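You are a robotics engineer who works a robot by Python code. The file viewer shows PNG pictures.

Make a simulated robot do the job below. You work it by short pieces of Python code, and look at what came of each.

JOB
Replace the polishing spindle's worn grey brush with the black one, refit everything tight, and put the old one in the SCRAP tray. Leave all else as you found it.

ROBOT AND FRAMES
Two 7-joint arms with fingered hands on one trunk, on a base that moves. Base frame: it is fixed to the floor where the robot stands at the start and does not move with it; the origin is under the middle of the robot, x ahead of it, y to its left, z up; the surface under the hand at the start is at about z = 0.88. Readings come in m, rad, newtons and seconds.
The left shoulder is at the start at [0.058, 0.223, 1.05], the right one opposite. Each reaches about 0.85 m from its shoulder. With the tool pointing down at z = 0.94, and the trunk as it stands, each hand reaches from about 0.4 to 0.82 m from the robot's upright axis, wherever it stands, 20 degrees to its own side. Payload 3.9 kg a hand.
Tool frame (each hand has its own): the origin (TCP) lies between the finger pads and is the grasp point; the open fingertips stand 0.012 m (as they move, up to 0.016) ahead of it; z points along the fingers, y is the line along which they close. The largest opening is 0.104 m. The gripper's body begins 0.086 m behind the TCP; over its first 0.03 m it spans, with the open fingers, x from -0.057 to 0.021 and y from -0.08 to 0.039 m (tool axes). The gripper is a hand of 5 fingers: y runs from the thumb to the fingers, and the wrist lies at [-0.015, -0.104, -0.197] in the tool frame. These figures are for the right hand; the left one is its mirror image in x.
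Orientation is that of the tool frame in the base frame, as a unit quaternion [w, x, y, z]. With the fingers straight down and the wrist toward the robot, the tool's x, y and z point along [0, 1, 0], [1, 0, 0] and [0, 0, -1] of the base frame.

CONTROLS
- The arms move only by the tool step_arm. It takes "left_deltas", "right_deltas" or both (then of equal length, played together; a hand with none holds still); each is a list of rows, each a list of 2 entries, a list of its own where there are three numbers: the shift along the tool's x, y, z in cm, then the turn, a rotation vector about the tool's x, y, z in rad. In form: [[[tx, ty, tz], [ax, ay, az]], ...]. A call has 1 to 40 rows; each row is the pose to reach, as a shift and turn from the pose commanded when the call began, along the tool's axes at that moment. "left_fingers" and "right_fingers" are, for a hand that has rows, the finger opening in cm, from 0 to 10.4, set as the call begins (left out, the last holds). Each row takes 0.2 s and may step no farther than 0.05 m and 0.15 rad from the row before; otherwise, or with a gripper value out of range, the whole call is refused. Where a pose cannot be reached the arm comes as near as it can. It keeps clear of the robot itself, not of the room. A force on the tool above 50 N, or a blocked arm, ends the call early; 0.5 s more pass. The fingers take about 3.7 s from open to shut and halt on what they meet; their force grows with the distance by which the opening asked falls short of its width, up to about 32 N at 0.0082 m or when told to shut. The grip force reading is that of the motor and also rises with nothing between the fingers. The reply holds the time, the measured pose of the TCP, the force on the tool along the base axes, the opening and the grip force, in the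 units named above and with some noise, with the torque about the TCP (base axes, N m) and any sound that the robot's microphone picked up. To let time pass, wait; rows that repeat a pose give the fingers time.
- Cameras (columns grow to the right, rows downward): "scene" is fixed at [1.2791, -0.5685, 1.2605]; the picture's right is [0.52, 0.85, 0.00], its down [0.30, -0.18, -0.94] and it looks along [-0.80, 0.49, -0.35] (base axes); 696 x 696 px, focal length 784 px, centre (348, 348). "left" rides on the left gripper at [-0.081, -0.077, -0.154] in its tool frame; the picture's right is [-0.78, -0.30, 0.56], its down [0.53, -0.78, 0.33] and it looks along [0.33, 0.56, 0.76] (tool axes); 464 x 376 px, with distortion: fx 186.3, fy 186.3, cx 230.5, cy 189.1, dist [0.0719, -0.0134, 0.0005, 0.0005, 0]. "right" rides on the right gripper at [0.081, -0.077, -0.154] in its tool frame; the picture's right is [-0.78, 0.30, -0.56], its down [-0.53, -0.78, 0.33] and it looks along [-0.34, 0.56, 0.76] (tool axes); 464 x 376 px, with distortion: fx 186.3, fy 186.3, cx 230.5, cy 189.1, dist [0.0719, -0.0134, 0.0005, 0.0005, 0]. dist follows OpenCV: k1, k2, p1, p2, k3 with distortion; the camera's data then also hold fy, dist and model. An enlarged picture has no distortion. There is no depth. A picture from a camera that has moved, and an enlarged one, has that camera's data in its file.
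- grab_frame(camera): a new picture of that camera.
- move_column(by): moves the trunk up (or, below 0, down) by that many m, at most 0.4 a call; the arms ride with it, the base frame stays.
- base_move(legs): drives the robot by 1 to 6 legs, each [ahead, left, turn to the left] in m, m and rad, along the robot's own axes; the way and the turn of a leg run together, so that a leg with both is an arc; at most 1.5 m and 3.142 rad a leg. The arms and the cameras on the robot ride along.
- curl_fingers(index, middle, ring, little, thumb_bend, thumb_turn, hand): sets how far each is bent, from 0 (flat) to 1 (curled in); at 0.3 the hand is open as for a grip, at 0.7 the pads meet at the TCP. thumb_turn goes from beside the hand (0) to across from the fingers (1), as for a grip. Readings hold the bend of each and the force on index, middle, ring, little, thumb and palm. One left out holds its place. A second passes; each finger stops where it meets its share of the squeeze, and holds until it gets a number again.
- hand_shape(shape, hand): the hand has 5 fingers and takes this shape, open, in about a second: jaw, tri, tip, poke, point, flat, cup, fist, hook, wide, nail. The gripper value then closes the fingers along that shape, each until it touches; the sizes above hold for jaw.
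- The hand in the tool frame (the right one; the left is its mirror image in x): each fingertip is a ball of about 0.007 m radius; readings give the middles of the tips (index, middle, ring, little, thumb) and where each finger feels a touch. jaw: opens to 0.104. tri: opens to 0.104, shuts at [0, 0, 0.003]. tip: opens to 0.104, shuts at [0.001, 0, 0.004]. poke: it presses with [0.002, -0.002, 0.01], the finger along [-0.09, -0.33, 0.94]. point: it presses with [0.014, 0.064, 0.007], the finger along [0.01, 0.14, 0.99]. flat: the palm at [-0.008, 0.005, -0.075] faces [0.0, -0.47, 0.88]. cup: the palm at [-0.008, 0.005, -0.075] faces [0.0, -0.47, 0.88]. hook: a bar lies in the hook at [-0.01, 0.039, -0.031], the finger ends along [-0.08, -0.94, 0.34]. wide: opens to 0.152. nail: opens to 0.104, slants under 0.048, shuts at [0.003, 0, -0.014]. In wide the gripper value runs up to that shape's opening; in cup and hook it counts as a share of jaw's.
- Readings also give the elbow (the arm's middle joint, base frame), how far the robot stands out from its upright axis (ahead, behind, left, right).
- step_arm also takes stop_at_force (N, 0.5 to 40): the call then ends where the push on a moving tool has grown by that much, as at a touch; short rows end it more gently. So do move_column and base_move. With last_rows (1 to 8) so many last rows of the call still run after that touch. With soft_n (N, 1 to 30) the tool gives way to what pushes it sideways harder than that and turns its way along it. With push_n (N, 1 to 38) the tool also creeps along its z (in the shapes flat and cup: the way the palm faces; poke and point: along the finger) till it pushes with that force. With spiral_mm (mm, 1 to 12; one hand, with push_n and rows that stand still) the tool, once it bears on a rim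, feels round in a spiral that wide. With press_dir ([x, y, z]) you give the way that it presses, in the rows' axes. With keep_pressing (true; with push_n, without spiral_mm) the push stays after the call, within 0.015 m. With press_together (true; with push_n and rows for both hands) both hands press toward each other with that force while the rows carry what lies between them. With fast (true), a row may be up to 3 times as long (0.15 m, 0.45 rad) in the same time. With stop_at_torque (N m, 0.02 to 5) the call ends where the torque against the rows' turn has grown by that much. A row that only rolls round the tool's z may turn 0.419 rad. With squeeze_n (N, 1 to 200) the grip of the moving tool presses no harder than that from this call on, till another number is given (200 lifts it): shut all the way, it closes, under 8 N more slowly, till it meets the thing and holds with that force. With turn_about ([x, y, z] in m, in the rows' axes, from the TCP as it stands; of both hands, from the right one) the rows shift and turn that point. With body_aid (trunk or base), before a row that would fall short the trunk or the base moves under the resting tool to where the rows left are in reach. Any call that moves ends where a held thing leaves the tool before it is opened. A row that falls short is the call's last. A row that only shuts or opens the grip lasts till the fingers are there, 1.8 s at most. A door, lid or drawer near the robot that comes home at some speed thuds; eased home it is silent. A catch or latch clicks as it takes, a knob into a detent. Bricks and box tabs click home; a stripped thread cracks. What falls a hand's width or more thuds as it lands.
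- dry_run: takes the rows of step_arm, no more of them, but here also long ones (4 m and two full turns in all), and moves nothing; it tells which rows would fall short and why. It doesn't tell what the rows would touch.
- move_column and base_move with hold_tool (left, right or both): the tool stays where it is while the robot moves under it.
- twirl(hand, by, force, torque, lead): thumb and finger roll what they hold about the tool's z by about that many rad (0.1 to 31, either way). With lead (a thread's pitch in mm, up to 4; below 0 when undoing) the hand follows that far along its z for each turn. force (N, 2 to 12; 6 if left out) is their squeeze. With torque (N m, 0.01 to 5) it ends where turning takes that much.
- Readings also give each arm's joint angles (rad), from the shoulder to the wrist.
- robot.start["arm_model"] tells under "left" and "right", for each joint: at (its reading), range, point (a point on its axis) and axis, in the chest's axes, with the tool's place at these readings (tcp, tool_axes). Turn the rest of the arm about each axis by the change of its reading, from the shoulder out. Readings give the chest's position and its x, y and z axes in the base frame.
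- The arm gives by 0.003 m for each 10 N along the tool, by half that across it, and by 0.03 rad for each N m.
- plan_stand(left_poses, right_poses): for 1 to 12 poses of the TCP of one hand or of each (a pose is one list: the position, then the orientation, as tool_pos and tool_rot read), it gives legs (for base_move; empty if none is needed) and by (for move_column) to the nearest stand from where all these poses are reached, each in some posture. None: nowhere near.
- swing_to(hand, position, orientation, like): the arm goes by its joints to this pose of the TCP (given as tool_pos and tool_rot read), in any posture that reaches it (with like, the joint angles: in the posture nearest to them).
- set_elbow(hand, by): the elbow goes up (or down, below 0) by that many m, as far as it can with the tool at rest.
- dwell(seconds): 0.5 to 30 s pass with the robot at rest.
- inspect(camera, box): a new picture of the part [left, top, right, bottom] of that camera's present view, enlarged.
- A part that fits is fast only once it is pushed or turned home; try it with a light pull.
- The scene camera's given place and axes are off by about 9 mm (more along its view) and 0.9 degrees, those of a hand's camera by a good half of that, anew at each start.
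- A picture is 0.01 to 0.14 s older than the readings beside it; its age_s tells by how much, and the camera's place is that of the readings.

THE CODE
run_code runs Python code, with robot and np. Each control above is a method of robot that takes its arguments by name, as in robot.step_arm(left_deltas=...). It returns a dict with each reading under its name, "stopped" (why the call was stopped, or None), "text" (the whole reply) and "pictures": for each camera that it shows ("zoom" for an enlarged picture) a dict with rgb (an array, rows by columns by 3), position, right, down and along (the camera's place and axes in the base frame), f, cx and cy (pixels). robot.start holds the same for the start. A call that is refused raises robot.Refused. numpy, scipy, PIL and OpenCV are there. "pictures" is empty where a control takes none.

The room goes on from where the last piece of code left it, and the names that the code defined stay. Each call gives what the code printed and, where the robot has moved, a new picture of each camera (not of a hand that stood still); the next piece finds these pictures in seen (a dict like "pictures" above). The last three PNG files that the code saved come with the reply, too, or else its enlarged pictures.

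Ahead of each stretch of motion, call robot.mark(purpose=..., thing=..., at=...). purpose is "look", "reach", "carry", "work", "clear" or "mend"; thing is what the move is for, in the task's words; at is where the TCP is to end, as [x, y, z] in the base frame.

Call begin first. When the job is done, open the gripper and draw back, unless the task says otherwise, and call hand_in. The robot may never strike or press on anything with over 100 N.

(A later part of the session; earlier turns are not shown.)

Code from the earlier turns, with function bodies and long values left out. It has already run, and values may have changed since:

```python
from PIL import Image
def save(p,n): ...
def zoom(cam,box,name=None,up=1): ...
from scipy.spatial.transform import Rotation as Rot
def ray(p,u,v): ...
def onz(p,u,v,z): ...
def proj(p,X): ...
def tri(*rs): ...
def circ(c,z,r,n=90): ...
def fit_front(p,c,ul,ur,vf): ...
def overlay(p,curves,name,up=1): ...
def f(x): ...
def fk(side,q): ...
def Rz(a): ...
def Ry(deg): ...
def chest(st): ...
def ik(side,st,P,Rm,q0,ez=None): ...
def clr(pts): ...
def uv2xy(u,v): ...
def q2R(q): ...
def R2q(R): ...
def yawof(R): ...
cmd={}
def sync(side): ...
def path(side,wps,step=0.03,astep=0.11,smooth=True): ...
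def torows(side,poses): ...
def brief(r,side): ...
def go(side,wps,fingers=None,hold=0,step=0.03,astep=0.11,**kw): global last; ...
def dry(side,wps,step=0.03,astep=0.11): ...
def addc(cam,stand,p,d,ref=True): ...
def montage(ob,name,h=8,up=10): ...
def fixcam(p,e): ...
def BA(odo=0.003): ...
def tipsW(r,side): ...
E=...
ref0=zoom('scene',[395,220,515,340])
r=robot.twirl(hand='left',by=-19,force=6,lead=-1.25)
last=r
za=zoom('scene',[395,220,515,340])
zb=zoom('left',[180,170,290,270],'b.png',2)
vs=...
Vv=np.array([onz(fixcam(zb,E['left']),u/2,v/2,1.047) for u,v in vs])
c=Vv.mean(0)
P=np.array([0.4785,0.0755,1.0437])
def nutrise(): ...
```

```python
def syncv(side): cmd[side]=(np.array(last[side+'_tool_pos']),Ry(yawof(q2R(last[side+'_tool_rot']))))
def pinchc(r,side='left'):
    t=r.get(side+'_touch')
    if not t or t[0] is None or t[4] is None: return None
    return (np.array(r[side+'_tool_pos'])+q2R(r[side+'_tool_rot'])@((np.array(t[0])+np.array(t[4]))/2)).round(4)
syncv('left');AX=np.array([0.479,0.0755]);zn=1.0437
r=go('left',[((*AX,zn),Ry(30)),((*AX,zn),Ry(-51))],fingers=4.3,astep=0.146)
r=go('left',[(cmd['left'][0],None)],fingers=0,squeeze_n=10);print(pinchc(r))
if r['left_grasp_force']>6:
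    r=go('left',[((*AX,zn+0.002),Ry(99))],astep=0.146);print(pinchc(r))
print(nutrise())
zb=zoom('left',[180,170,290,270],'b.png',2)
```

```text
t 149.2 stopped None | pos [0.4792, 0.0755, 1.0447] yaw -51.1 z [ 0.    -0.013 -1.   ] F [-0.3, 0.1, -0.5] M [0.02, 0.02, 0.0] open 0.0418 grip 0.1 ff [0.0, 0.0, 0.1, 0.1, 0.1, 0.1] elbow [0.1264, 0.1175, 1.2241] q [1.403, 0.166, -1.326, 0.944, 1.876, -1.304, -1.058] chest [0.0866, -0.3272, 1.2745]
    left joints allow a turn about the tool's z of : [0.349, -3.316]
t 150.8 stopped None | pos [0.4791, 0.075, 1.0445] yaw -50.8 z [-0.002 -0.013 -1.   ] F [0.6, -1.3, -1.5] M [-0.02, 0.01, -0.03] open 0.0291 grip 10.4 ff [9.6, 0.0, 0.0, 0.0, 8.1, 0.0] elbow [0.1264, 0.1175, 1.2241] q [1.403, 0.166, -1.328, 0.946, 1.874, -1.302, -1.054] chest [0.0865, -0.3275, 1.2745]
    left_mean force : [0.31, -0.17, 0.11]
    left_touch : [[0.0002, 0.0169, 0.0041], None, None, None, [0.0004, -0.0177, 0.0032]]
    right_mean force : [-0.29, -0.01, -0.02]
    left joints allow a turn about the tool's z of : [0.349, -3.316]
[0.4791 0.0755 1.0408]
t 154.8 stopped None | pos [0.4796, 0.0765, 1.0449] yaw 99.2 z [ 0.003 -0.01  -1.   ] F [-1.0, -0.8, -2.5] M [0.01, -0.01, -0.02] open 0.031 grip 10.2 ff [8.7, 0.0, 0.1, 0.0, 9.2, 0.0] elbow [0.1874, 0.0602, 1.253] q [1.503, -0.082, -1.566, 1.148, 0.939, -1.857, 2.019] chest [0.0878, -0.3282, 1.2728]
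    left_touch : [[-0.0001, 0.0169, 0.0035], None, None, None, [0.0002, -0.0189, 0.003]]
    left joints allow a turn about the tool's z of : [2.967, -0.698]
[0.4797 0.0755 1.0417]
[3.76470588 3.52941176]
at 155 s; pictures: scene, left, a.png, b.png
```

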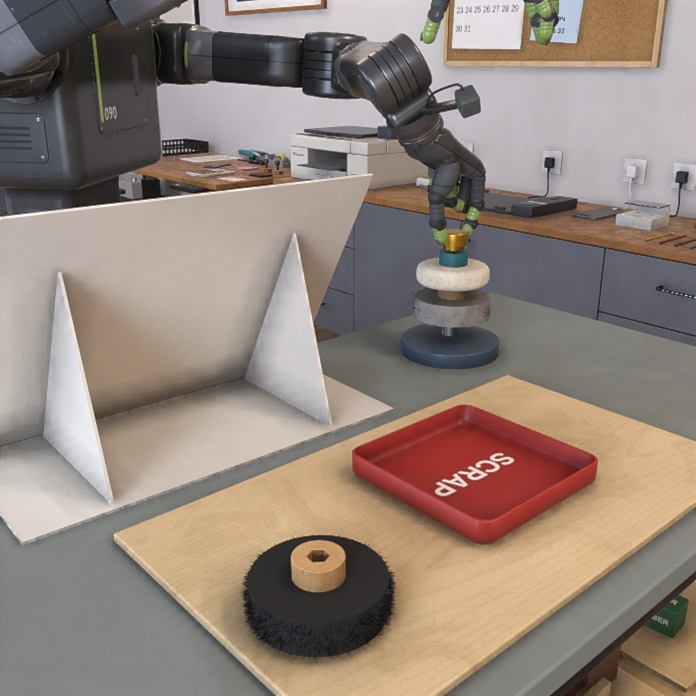

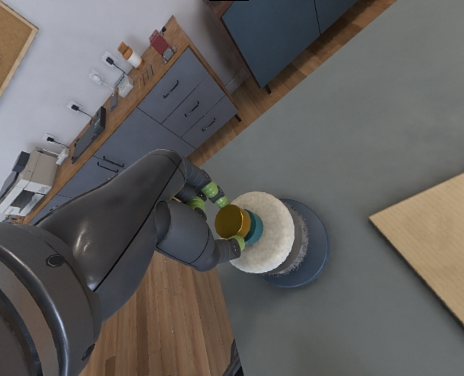

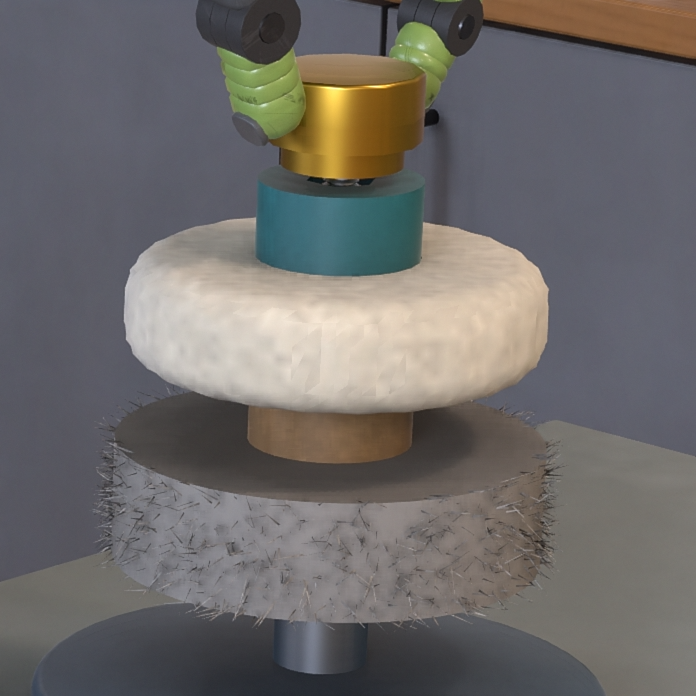

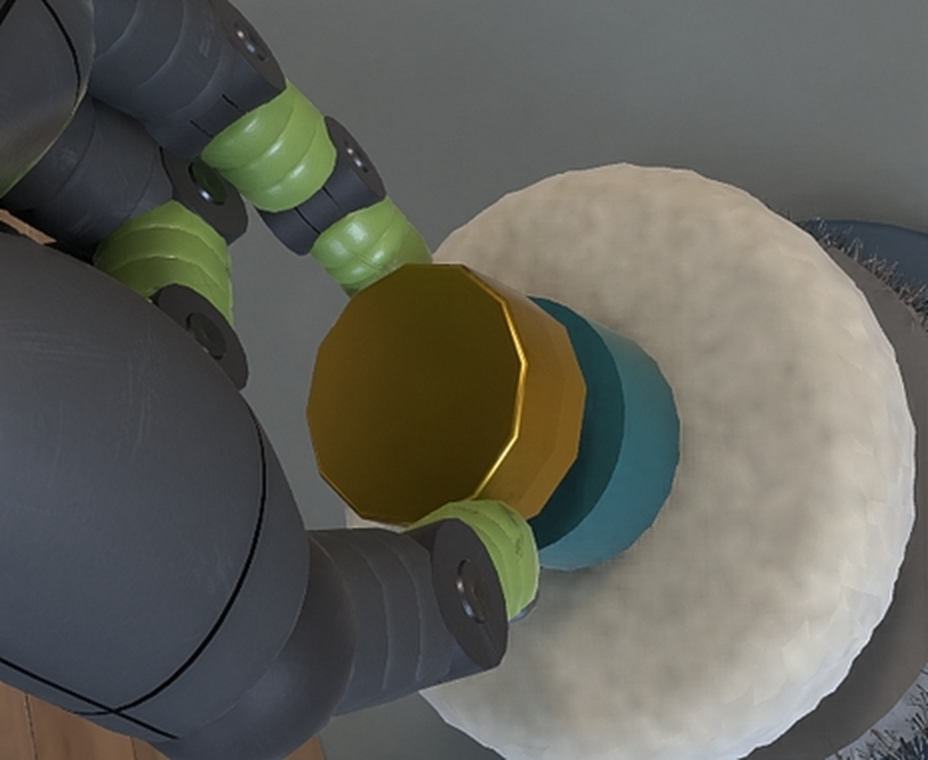

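```python
def tiltR(zv):
    zv=np.array(zv,float);zv/=np.linalg.norm(zv);return Rot.from_rotvec(np.cross([0,0,-1],zv)).as_matrix()
cmd['left']=(cmd['left'][0]+[0,0,0.0005],tiltR([0,-0.012,-1])@cmd['left'][1])
def nutrise():
    a=zoom('scene',[395,220,515,340]);out=[]
    for im in (ref0,a):
        s=im['rgb'][5:140,325:365].astype(float).mean(1);g=(s[:,0]-s[:,2])/(s.sum(1)+1)
        i=np.where(g>0.03)[0][0];out.append(i-(g[i]-0.03)/(g[i]-g[i-1]))
    Image.fromarray(a['rgb']).save('a.png')
    return round((out[0]-out[1])/4.25,2)
h=nutrise();print(h)
def undo_stroke(h):
    zn=1.0405+h/1000
    r=go('left',[((*AX,zn),None),((*AX,zn),None),((*AX,zn),None),((*AX,zn),Ry(-51))],fingers=4.3,astep=0.146)
    if r['stopped']: return None
    r=go('left',[(cmd['left'][0],None)],fingers=0,squeeze_n=10);print(pinchc(r))
    if r['left_grasp_force']<6: return None
    r=go('left',[((*AX,zn+0.0023),Ry(99))],astep=0.146);print(pinchc(r))
    return r
for k in range(2):
    r=undo_stroke(h);h2=nutrise();print('RISE',h2,h2-h)
    d=h2-h;h=h2
    if r is None or r['stopped'] or d>1.0 or d<0.25 or r['left_contact_force'][2]>-1.2: break
zb=zoom('left',[180,170,290,270],'b.png',2)
```

```text
3.42
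t 159.5 stopped None | pos [0.4791, 0.076, 1.0426] yaw -51.2 z [ 0.003  0.003 -1.   ] F [-0.7, 0.3, 0.4] M [-0.03, -0.02, -0.03] open 0.043 grip 0.0 ff [0.0, 0.0, 0.0, 0.0, 0.1, 0.1] elbow [0.1225, 0.1189, 1.2262] q [1.415, 0.175, -1.354, 0.962, 1.888, -1.286, -1.058] chest [0.088, -0.3273, 1.2742]
    left joints allow a turn about the tool's z of : [0.349, -3.316]
t 161.1 stopped None | pos [0.4796, 0.0757, 1.0424] yaw -51.2 z [ 0.002  0.001 -1.   ] F [0.5, -0.4, -0.2] M [0.02, -0.01, 0.02] open 0.0307 grip 9.7 ff [9.2, 0.0, 0.0, 0.0, 8.4, 0.0] elbow [0.1235, 0.1163, 1.2265] q [1.414, 0.173, -1.354, 0.958, 1.888, -1.286, -1.059] chest [0.088, -0.3273, 1.2742]
    left_mean force : [0.4, -0.32, 0.18]
    left_touch : [[-0.0004, 0.0181, 0.0042], None, None, None, [0.0, -0.0168, 0.0034]]
    right_mean force : [0.15, 0.12, -0.07]
    left joints allow a turn about the tool's z of : [0.349, -3.316]
[0.4799 0.0751 1.0386]
t 165.2 stopped None | pos [0.4784, 0.0761, 1.0444] yaw 99.1 z [-0.     0.002 -1.   ] F [-0.4, -1.4, -4.8] M [0.01, 0.01, -0.04] open 0.0281 grip 10.2 ff [8.4, 0.1, 0.0, 0.0, 9.3, 0.0] elbow [0.1899, 0.0601, 1.2565] q [1.529, -0.087, -1.597, 1.15, 0.969, -1.85, 2.035] chest [0.0887, -0.3286, 1.2694]
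    left_touch : [[0.0014, 0.0169, 0.0042], None, None, None, [0.0003, -0.0179, 0.0039]]
    left joints allow a turn about the tool's z of : [2.967, -0.698]
[0.4776 0.0755 1.0403]
RISE 3.94 0.52
t 170.0 stopped None | pos [0.479, 0.0761, 1.044] yaw -51.0 z [ 0.  0. -1.] F [0.6, -0.7, 0.5] M [-0.02, 0.0, 0.02] open 0.0416 grip 0.0 ff [0.1, 0.0, 0.1, 0.0, 0.0, 0.0] elbow [0.1224, 0.1155, 1.2291] q [1.415, 0.175, -1.353, 0.962, 1.885, -1.29, -1.051] chest [0.0891, -0.3272, 1.2734]
    left joints allow a turn about the tool's z of : [0.524, -3.316]
t 171.4 stopped None | pos [0.4796, 0.0758, 1.0448] yaw -51.0 z [-0.002 -0.001 -1.   ] F [-0.1, -0.4, -0.1] M [-0.02, -0.03, -0.03] open 0.0297 grip 10.3 ff [9.7, 0.0, 0.1, 0.0, 9.4, 0.0] elbow [0.1238, 0.1182, 1.2294] q [1.415, 0.173, -1.353, 0.96, 1.885, -1.288, -1.051] chest [0.0892, -0.3271, 1.2734]
    left_mean force : [0.36, 0.24, 0.22]
    left_touch : [[0.0001, 0.0178, 0.0041], None, None, None, [-0.0003, -0.0167, 0.0027]]
    right_mean force : [0.14, -0.19, -0.03]
    left joints allow a turn about the tool's z of : [0.524, -3.316]
[0.4799 0.0753 1.0414]
t 175.4 stopped None | pos [0.4795, 0.0757, 1.0446] yaw 98.9 z [-0.     0.002 -1.   ] F [-1.7, -0.6, -1.6] M [-0.02, -0.01, -0.03] open 0.0283 grip 10.2 ff [9.3, 0.0, 0.0, 0.0, 8.9, 0.0] elbow [0.1909, 0.06, 1.2621] q [1.541, -0.086, -1.627, 1.154, 0.997, -1.829, 2.049] chest [0.0897, -0.3271, 1.2726]
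    left_touch : [[-0.0003, 0.0164, 0.0043], None, None, None, [0.0017, -0.019, 0.0034]]
    left joints allow a turn about the tool's z of : [2.967, -0.698]
[0.479  0.0743 1.0407]
RISE 4.48 0.5400000000000005
at 175 s; pictures: scene, a.png, b.png
```

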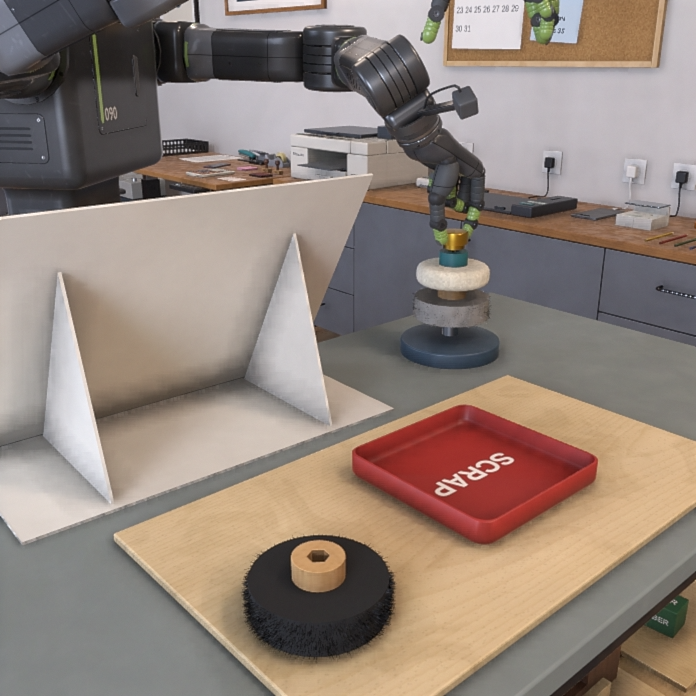

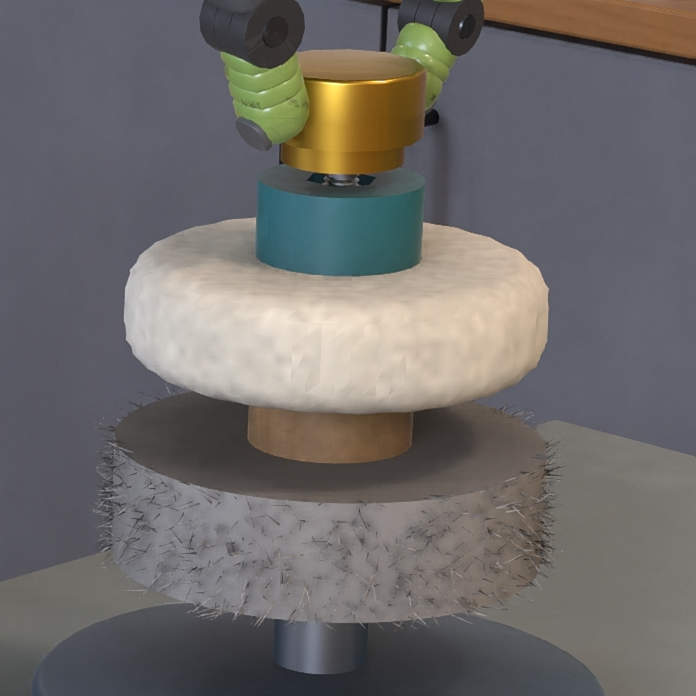

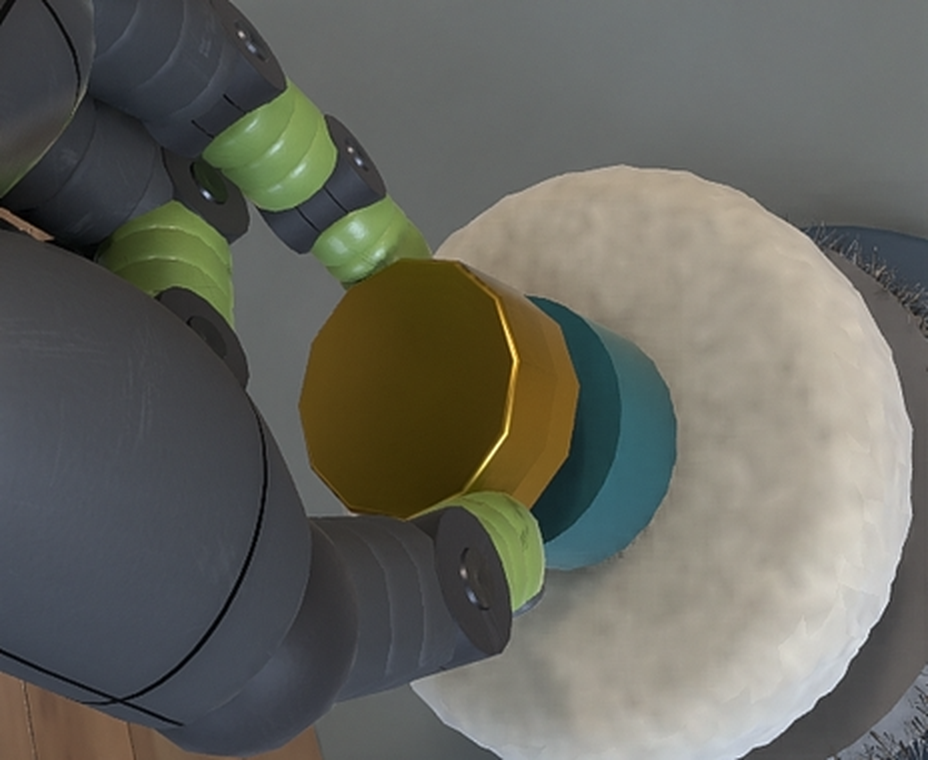

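```python
_brief=brief
def brief(r,side):
    R=q2R(r[side+'_tool_rot'])
    print('t',r['t'],'stop',r['stopped'],'pos',r[side+'_tool_pos'],'yaw',round(yawof(R),1),'z',R[:2,2].round(3),'F',r[side+'_contact_force'],r.get(side+'_mean force',''),'M',r[side+'_moment'],'open',r[side+'_opening'],'ff',r[side+'_finger forces'],'elb',r[side+'_elbow'])
    known=set(robot.start.keys())
    for k in r:
        if k not in known and 'mean force' not in k and 'joints allow' not in k and '_touch' not in k: print('   ',k,':',r[k])
AX=np.array([0.4788,0.0753])
def undo_stroke(h):
    zn=1.0405+h/1000
    r=go('left',[((*AX,zn),None),((*AX,zn),None),((*AX,zn),None),((*AX,zn),Ry(-51))],fingers=4.3,astep=0.146)
    if r['stopped']: return None
    r=go('left',[(cmd['left'][0],None)],fingers=0,squeeze_n=10);print(pinchc(r))
    if r['left_grasp_force']<6: return None
    r=go('left',[((*AX,zn+0.0028),Ry(99))],astep=0.146);print(pinchc(r))
    return r
for k in range(5):
    r=undo_stroke(h);h2=nutrise();print('RISE',h2,round(h2-h,2))
    d=h2-h;h=h2
    if r is None or r['stopped'] or abs(d-0.52)>0.2 or r['left_contact_force'][2]>-1.2: break
zb=zoom('left',[180,170,290,270],'b.png',2)
```

```text
t 179.9 stop None pos [0.4799, 0.0758, 1.0452] yaw -51.2 z [-0.005 -0.004] F [0.4, -0.4, -0.3]  M [-0.01, -0.01, 0.0] open 0.0433 ff [0.1, 0.1, 0.1, 0.0, 0.0, 0.0] elb [0.1237, 0.1156, 1.231]
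t 181.5 stop None pos [0.48, 0.0762, 1.0453] yaw -50.8 z [-0.007 -0.005] F [1.5, 0.9, 0.3] [0.35, 0.13, 0.14] M [-0.03, 0.01, 0.0] open 0.0309 ff [8.8, 0.1, 0.0, 0.0, 8.5, 0.0] elb [0.1249, 0.1154, 1.2312]
[0.4796 0.0754 1.0418]
t 185.6 stop None pos [0.4778, 0.0761, 1.0458] yaw 98.8 z [0.002 0.004] F [-1.9, -1.4, -0.6]  M [-0.05, -0.01, -0.03] open 0.0318 ff [8.5, 0.1, 0.1, 0.0, 9.2, 0.0] elb [0.1877, 0.0607, 1.2756]
[0.4779 0.0753 1.0419]
RISE 5.02 0.54
at 186 s; pictures: scene, left, a.png, b.png
```

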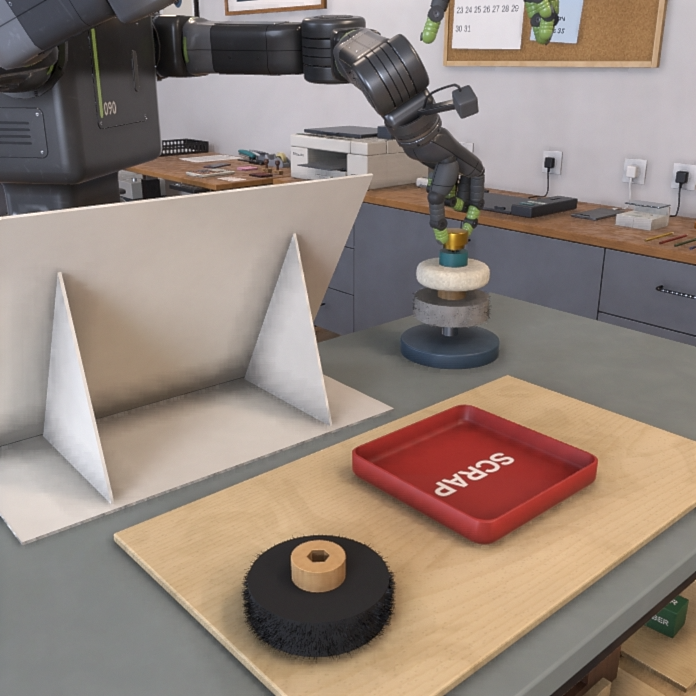

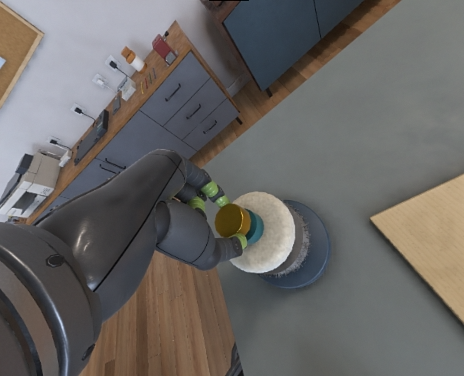

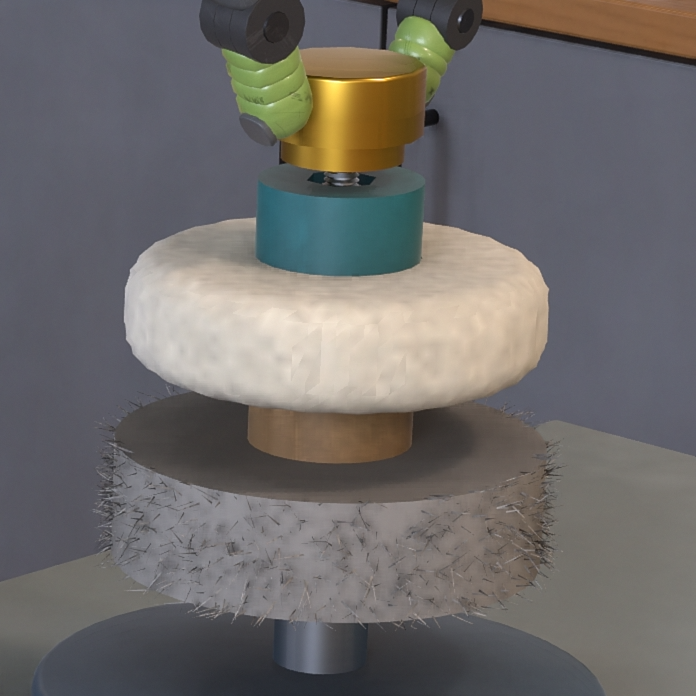

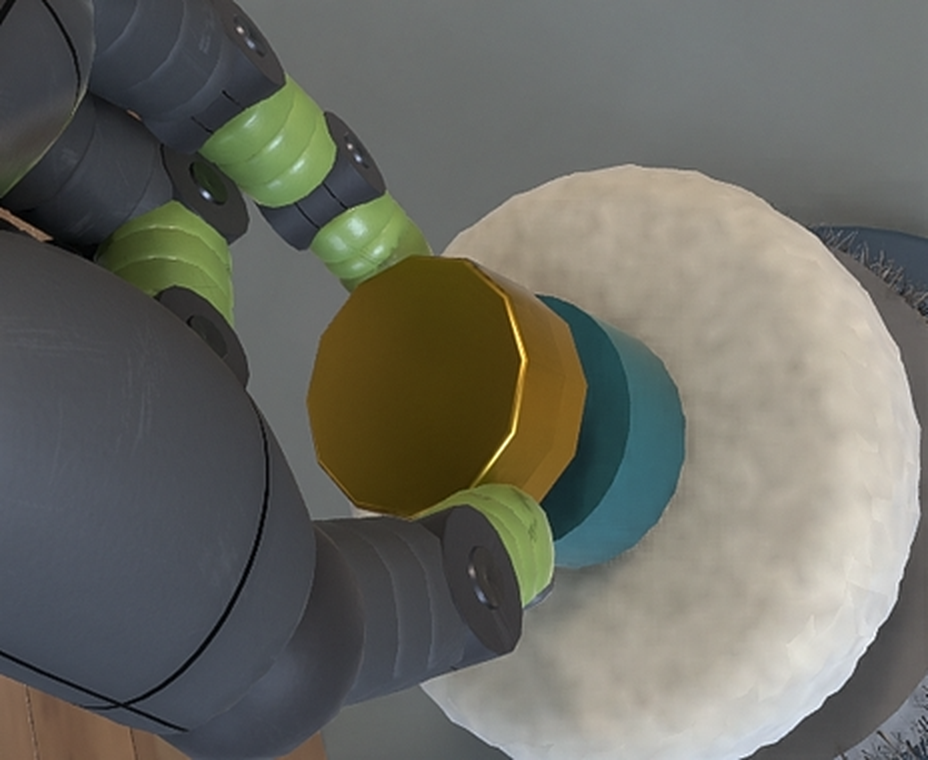

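```python
p0=cmd['left'][0]
r=go('left',[(p0+[0,0,0.0025],None,0.0013)],hold=2)
h2=nutrise();print(h2)
```

```text
t 186.5 stop None pos [0.4791, 0.075, 1.0491] yaw 98.8 z [0. 0.] F [-1.8, -0.5, -6.7] [-1.77, -0.89, -7.27] M [-0.02, 0.02, 0.0] open 0.0312 ff [7.5, 0.0, 0.1, 0.0, 7.9, 0.1] elb [0.189, 0.0602, 1.2761]
5.03
at 187 s; pictures: scene, a.png
```

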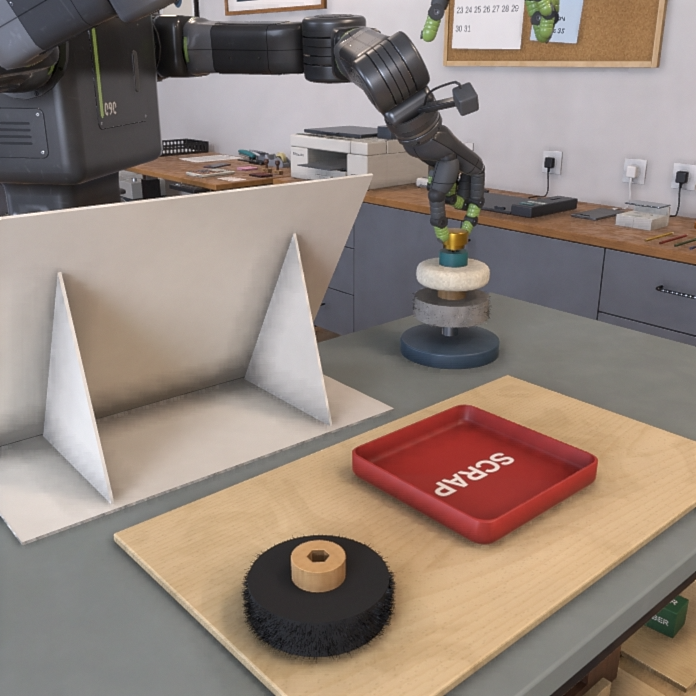

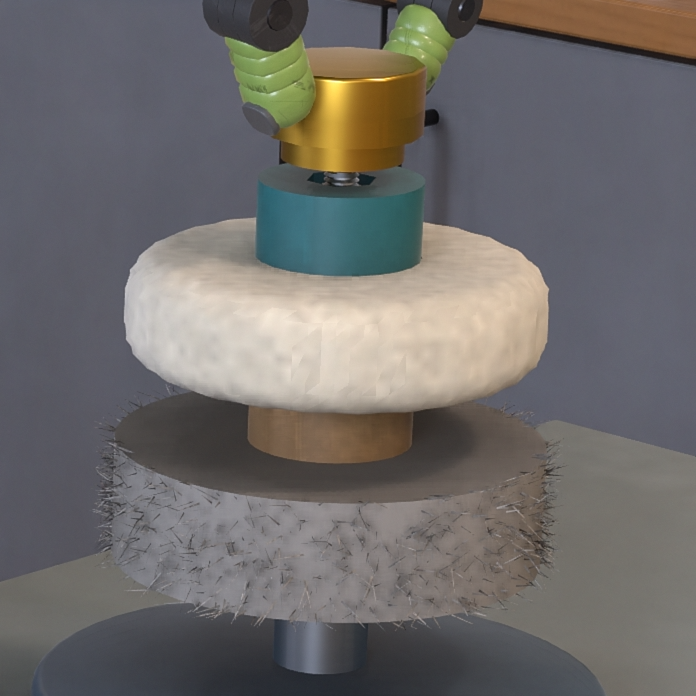

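```python
def undo_stroke(h):
    zn=1.040+h/1000
    r=go('left',[((*AX,zn),None),((*AX,zn),None),((*AX,zn),None),((*AX,zn),Ry(-51))],fingers=4.3,astep=0.146)
    if r['stopped']: return None
    r=go('left',[(cmd['left'][0],None)],fingers=0,squeeze_n=10);print(pinchc(r))
    if r['left_grasp_force']<6: return None
    r=go('left',[((*AX,zn+0.002),Ry(90)),((*AX,zn+0.0035),Ry(99))],astep=0.146);print(pinchc(r))
    return r
for k in range(5):
    r=undo_stroke(h);h2=nutrise();print('RISE',h2,round(h2-h,2))
    d=h2-h;h=h2
    if r is None or r['stopped'] or abs(d-0.52)>0.15 or r['left_contact_force'][2]>-0.8: break
zb=zoom('left',[180,170,290,270],'b.png',2)
```

```text
t 191.9 stop None pos [0.4789, 0.0767, 1.0439] yaw -50.8 z [-0.002 -0.001] F [0.0, 0.2, -1.3]  M [0.02, -0.02, -0.01] open 0.0432 ff [0.0, 0.1, 0.1, 0.1, 0.0, 0.0] elb [0.1221, 0.118, 1.2401]
t 193.5 stop None pos [0.4792, 0.0762, 1.0439] yaw -51.0 z [-0.002 -0.001] F [0.5, -0.6, 0.5] [-0.25, -0.18, -0.05] M [0.0, -0.02, -0.04] open 0.0308 ff [10.3, 0.0, 0.0, 0.0, 10.0, 0.0] elb [0.1221, 0.118, 1.2401]
[0.4804 0.0762 1.0405]
t 197.7 stop None pos [0.4789, 0.0772, 1.0469] yaw 98.9 z [-0.002 -0.   ] F [0.3, -0.7, -0.8]  M [-0.01, -0.01, -0.02] open 0.0309 ff [9.5, 0.0, 0.0, 0.0, 10.3, 0.0] elb [0.1911, 0.062, 1.2706]
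[0.4782 0.0767 1.0436]
RISE 8.09 3.07
at 198 s; pictures: scene, a.png, b.png
```

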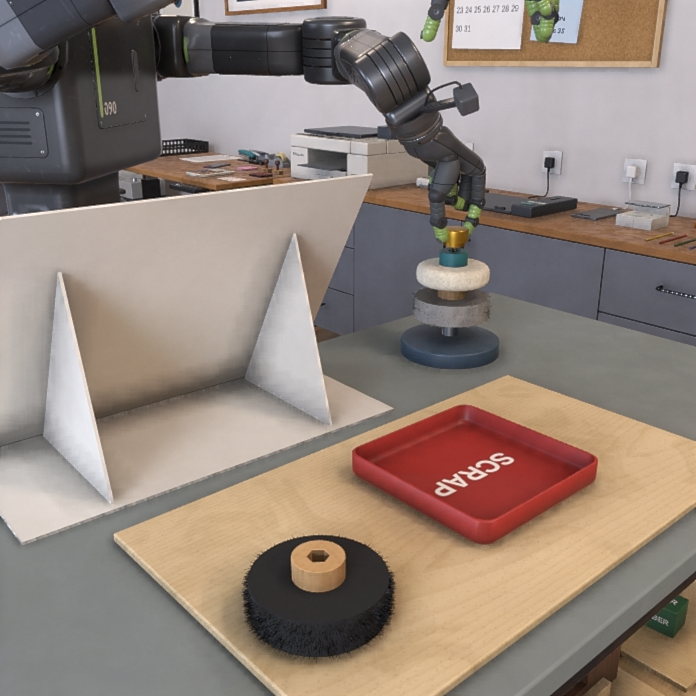

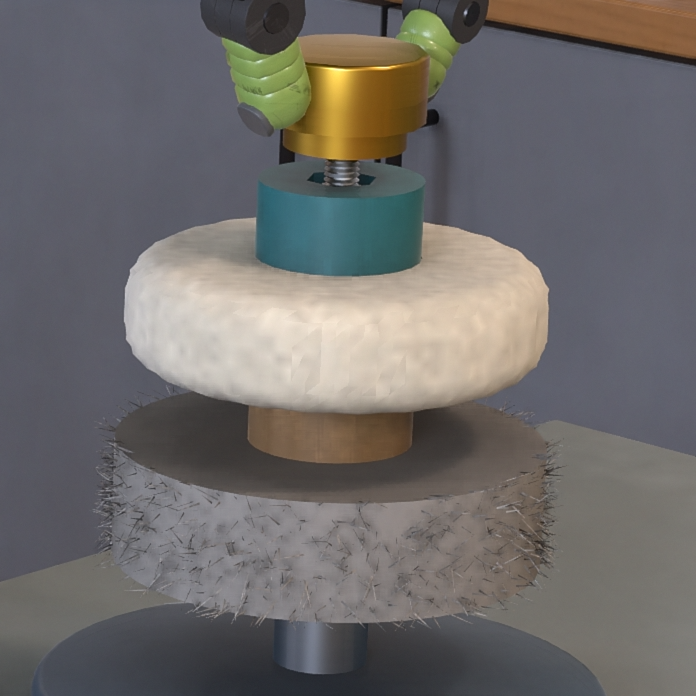

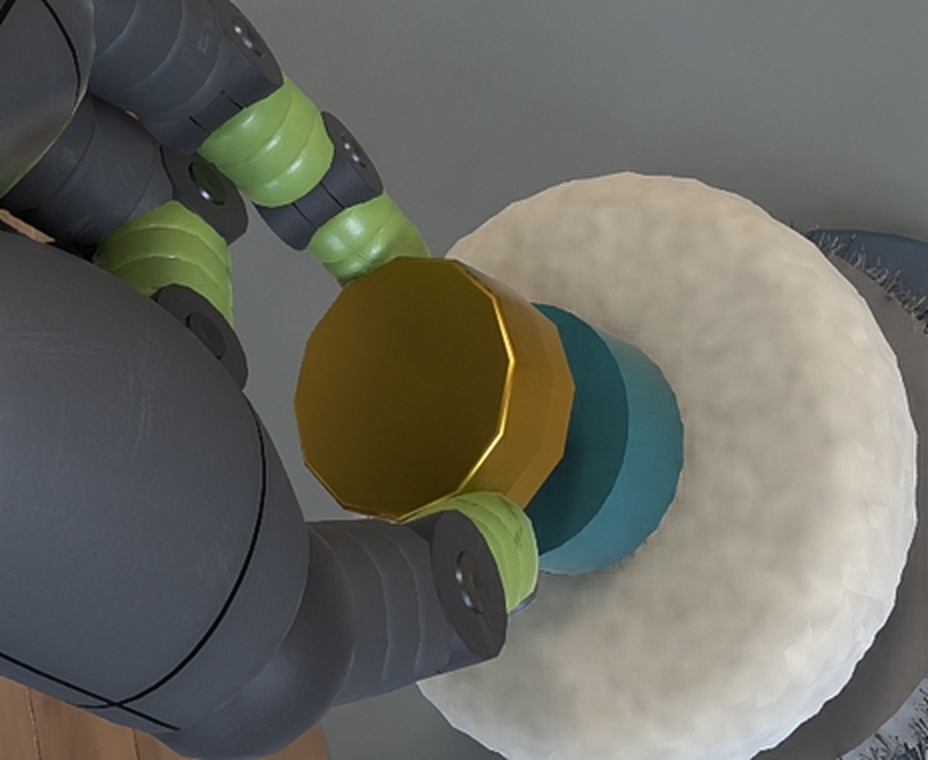

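```python
nutref_left=zb
NP=np.array([0.43,0.21])
robot.mark(purpose='carry',thing="polishing spindle's nut",at=[0.43,0.21,0.898])
r=go('left',[((*AX,1.062),None,0.005),((0.468,0.105,1.066),Ry(75),0.012),((0.438,0.19,1.04),Ry(35),0.02),((*NP,0.98),Ry(15),0.022),((*NP,0.925),Ry(9),0.02),((*NP,0.906),Ry(9),0.01)],astep=0.13)
if not r['stopped']:
    r=go('left',[((*NP,0.893),None,0.0013)],stop_at_force=2.0)
za=zoom('scene',[420,220,560,360],'a.png')
zb=zoom('left',[180,170,290,270],'b.png',2)
```

```text
t 202.6 stop None pos [0.4314, 0.2119, 0.9045] yaw 9.4 z [ 0.003 -0.003] F [-0.7, -0.2, -1.7]  M [0.02, 0.02, 0.01] open 0.0292 ff [10.1, 0.0, 0.0, 0.0, 10.1, 0.0] elb [0.042, 0.1485, 1.1964]
t 204.7 stop stopped in row 8 (left hand): the force on the tool changed by as much as was asked; the commanded pose now lies on the row's line, as far along as the tool got pos [0.4319, 0.2112, 0.8993] yaw 9.4 z [ 0.003 -0.003] F [0.0, 0.1, -1.6]  M [-0.05, -0.04, 0.01] open 0.0293 ff [9.9, 0.0, 0.0, 0.0, 9.9, 0.1] elb [0.039, 0.1474, 1.1929]
    stopped in row 8 (left hand) : the force on the tool changed by as much as was asked; the commanded pose now lies on the row's line, as far along as the tool got
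at 205 s; pictures: scene, left, a.png, b.png
```

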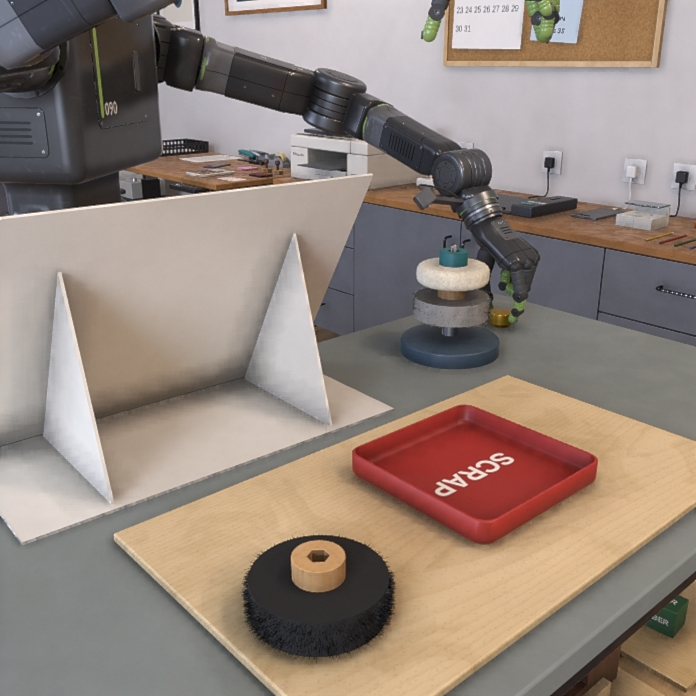

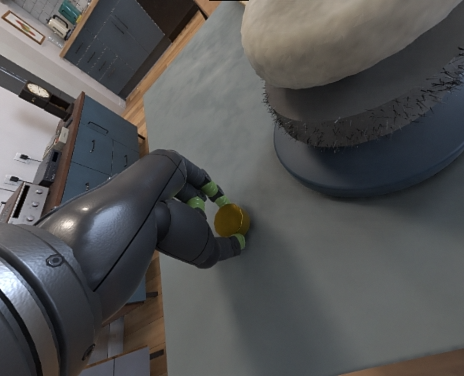

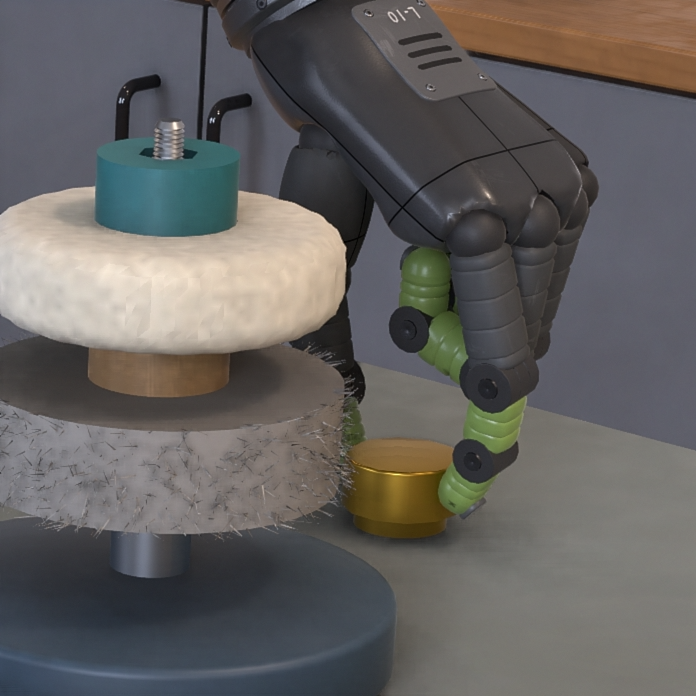

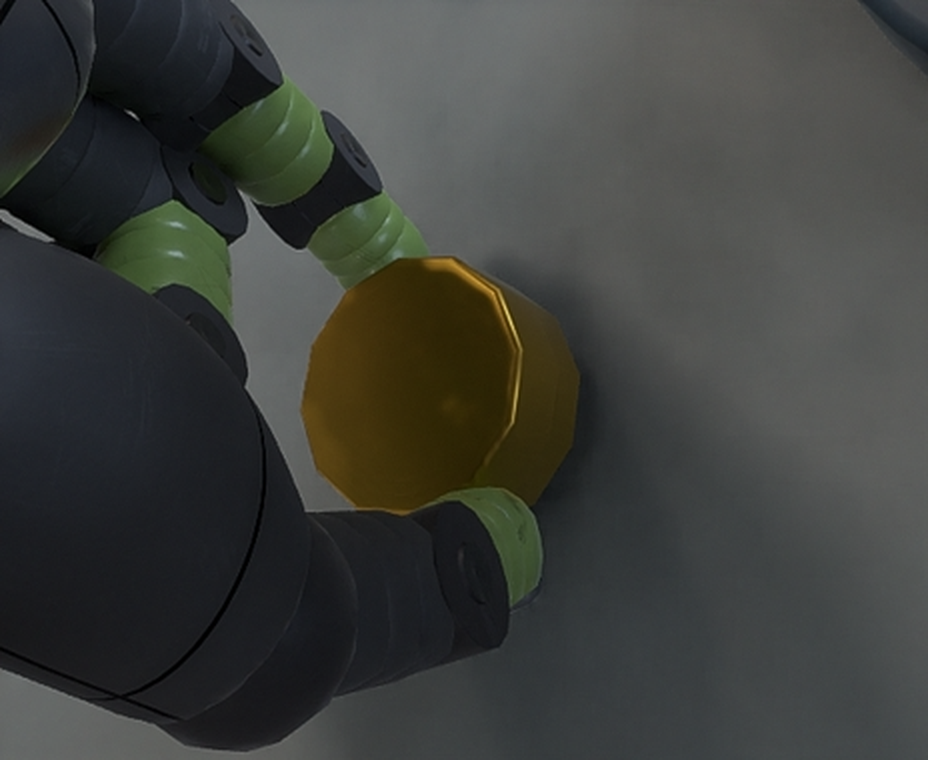

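```python
NUTP=np.array(last['left_tool_pos']);print(pinchc(last))
robot.mark(purpose='clear',thing="polishing spindle's nut",at=[0.432,0.211,0.93])
p=NUTP
r=go('left',[(p,None),(p,None),(p,None),(p+[0,0,0.03],Ry(9),0.01)],fingers=5.2)
robot.mark(purpose='reach',thing="white wheel",at=[0.479,0.0755,1.0185])
AX=np.array([0.479,0.0755])
r=go('left',[((0.434,0.2,1.01),Ry(12),0.028),((0.45,0.15,1.056),Ry(18),0.025),((0.474,0.09,1.058),Ry(24),0.02),((*AX,1.045),Ry(25),0.01),((*AX,1.0185),Ry(25),0.007)],hold=1)
za=zoom('scene',[395,220,515,340],'a.png')
zb=zoom('left',[180,170,290,270],'b.png',2)
```

```text
[0.432  0.2119 0.8956]
t 207.5 stop None pos [0.4305, 0.2111, 0.9308] yaw 8.9 z [ 0.002 -0.001] F [-0.2, 1.0, 0.7]  M [-0.02, 0.01, 0.0] open 0.0522 ff [0.0, 0.0, 0.0, 0.1, 0.0, 0.1] elb [0.0341, 0.153, 1.2065]
t 211.4 stop None pos [0.4776, 0.0749, 1.02] yaw 24.4 z [-0.005  0.003] F [0.6, -0.5, -0.3]  M [-0.05, 0.0, 0.0] open 0.0522 ff [0.0, 0.1, 0.1, 0.0, 0.0, 0.0] elb [0.0899, 0.1387, 1.2641]
at 211 s; pictures: scene, left, a.png, b.png
```

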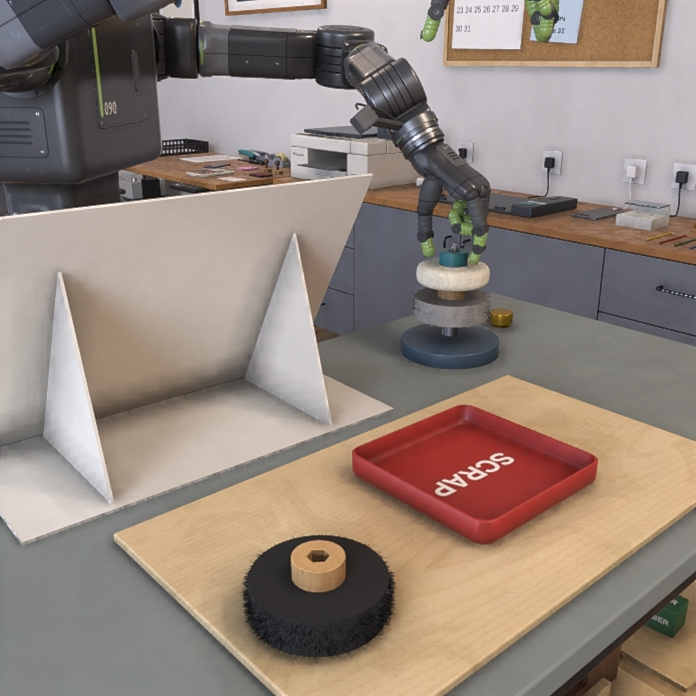

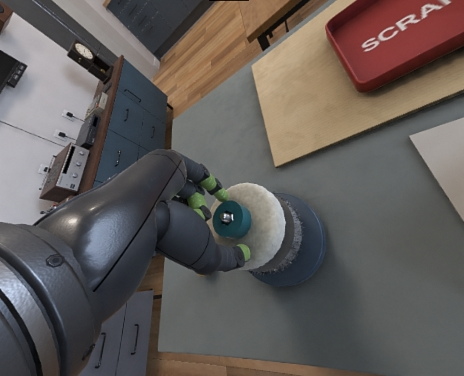

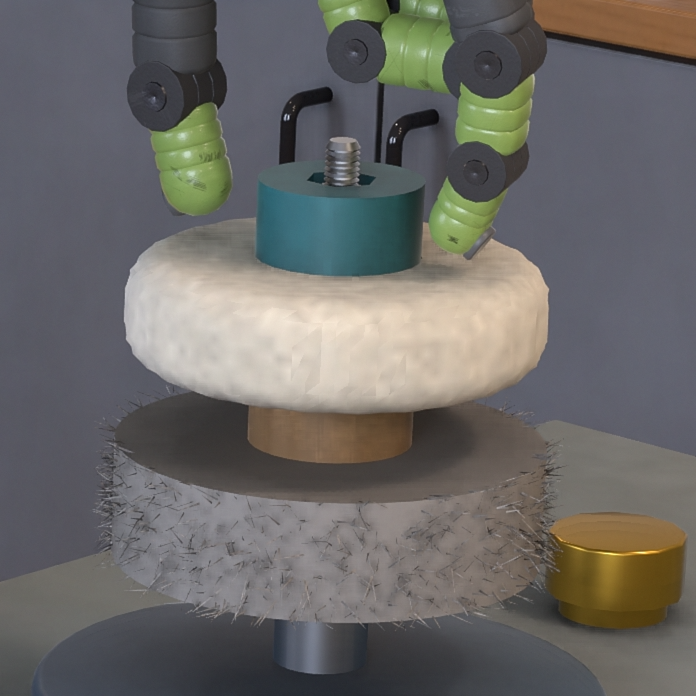

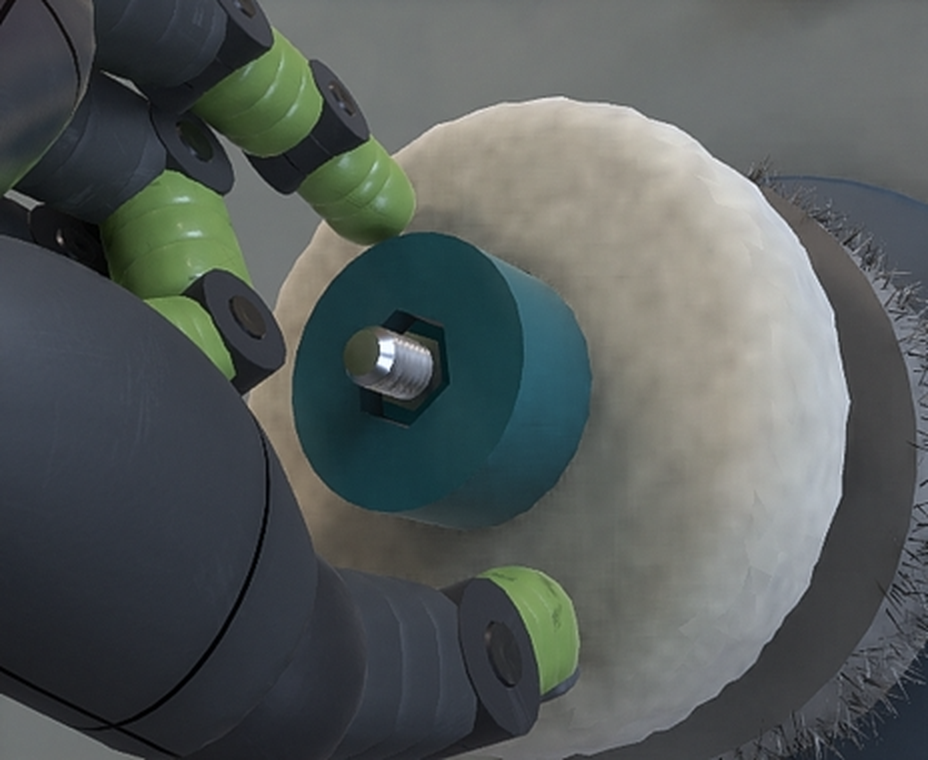

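```python
def hexfit(p,vs,z,up=1):
    Vv=np.array([onz(p,u/up,v/up,z) for u,v in vs]);c=Vv.mean(0);a=np.arctan2(*(Vv-c)[:,1::-1].T)
    m=np.degrees(np.angle(np.exp(6j*a).sum()))/6
    print('c',c.round(4),'r',np.linalg.norm(Vv-c,axis=1).round(4),'ang',(np.degrees(a)%60).round(1),'mean',round(m%60,1));return c,m%60
hexfit(fixcam(zb,E['left']),[(398,310),(443,323),(449,381),(409,428),(362,413),(357,355)],1.0223,2)
tealref=zb
sync('left')
robot.mark(purpose='reach',thing="white wheel",at=[0.479,0.0755,1.018])
r=go('left',[((0.4792,0.0755,1.018),Ry(25))],fingers=0,squeeze_n=16,hold=7)
print(pinchc(r),r['left_grasp_force'],r.get('left_touch'))
za=zoom('scene',[395,220,515,340],'a.png')
zb=zoom('left',[180,170,290,270],'b.png',2)
```

```text
c [0.479  0.0753 1.0223] r [0.0083 0.0083 0.008  0.0083 0.0085 0.0082] ang [ 9.3 11.7 12.7 11.3 11.9 12.6] mean 11.6
t 213.5 stop None pos [0.4796, 0.0767, 1.0181] yaw 24.9 z [ 0.001 -0.003] F [0.1, 1.7, -0.4] [0.02, 0.2, 0.07] M [0.02, 0.0, -0.01] open 0.0299 ff [15.4, 0.0, 0.1, 0.0, 15.1, 0.0] elb [0.0914, 0.1396, 1.2635]
[0.4802 0.0765 1.0145] 16.0 [[-0.0013, 0.0185, 0.0041], None, None, None, [0.0004, -0.0176, 0.0032]]
at 214 s; pictures: scene, left, a.png, b.png
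```

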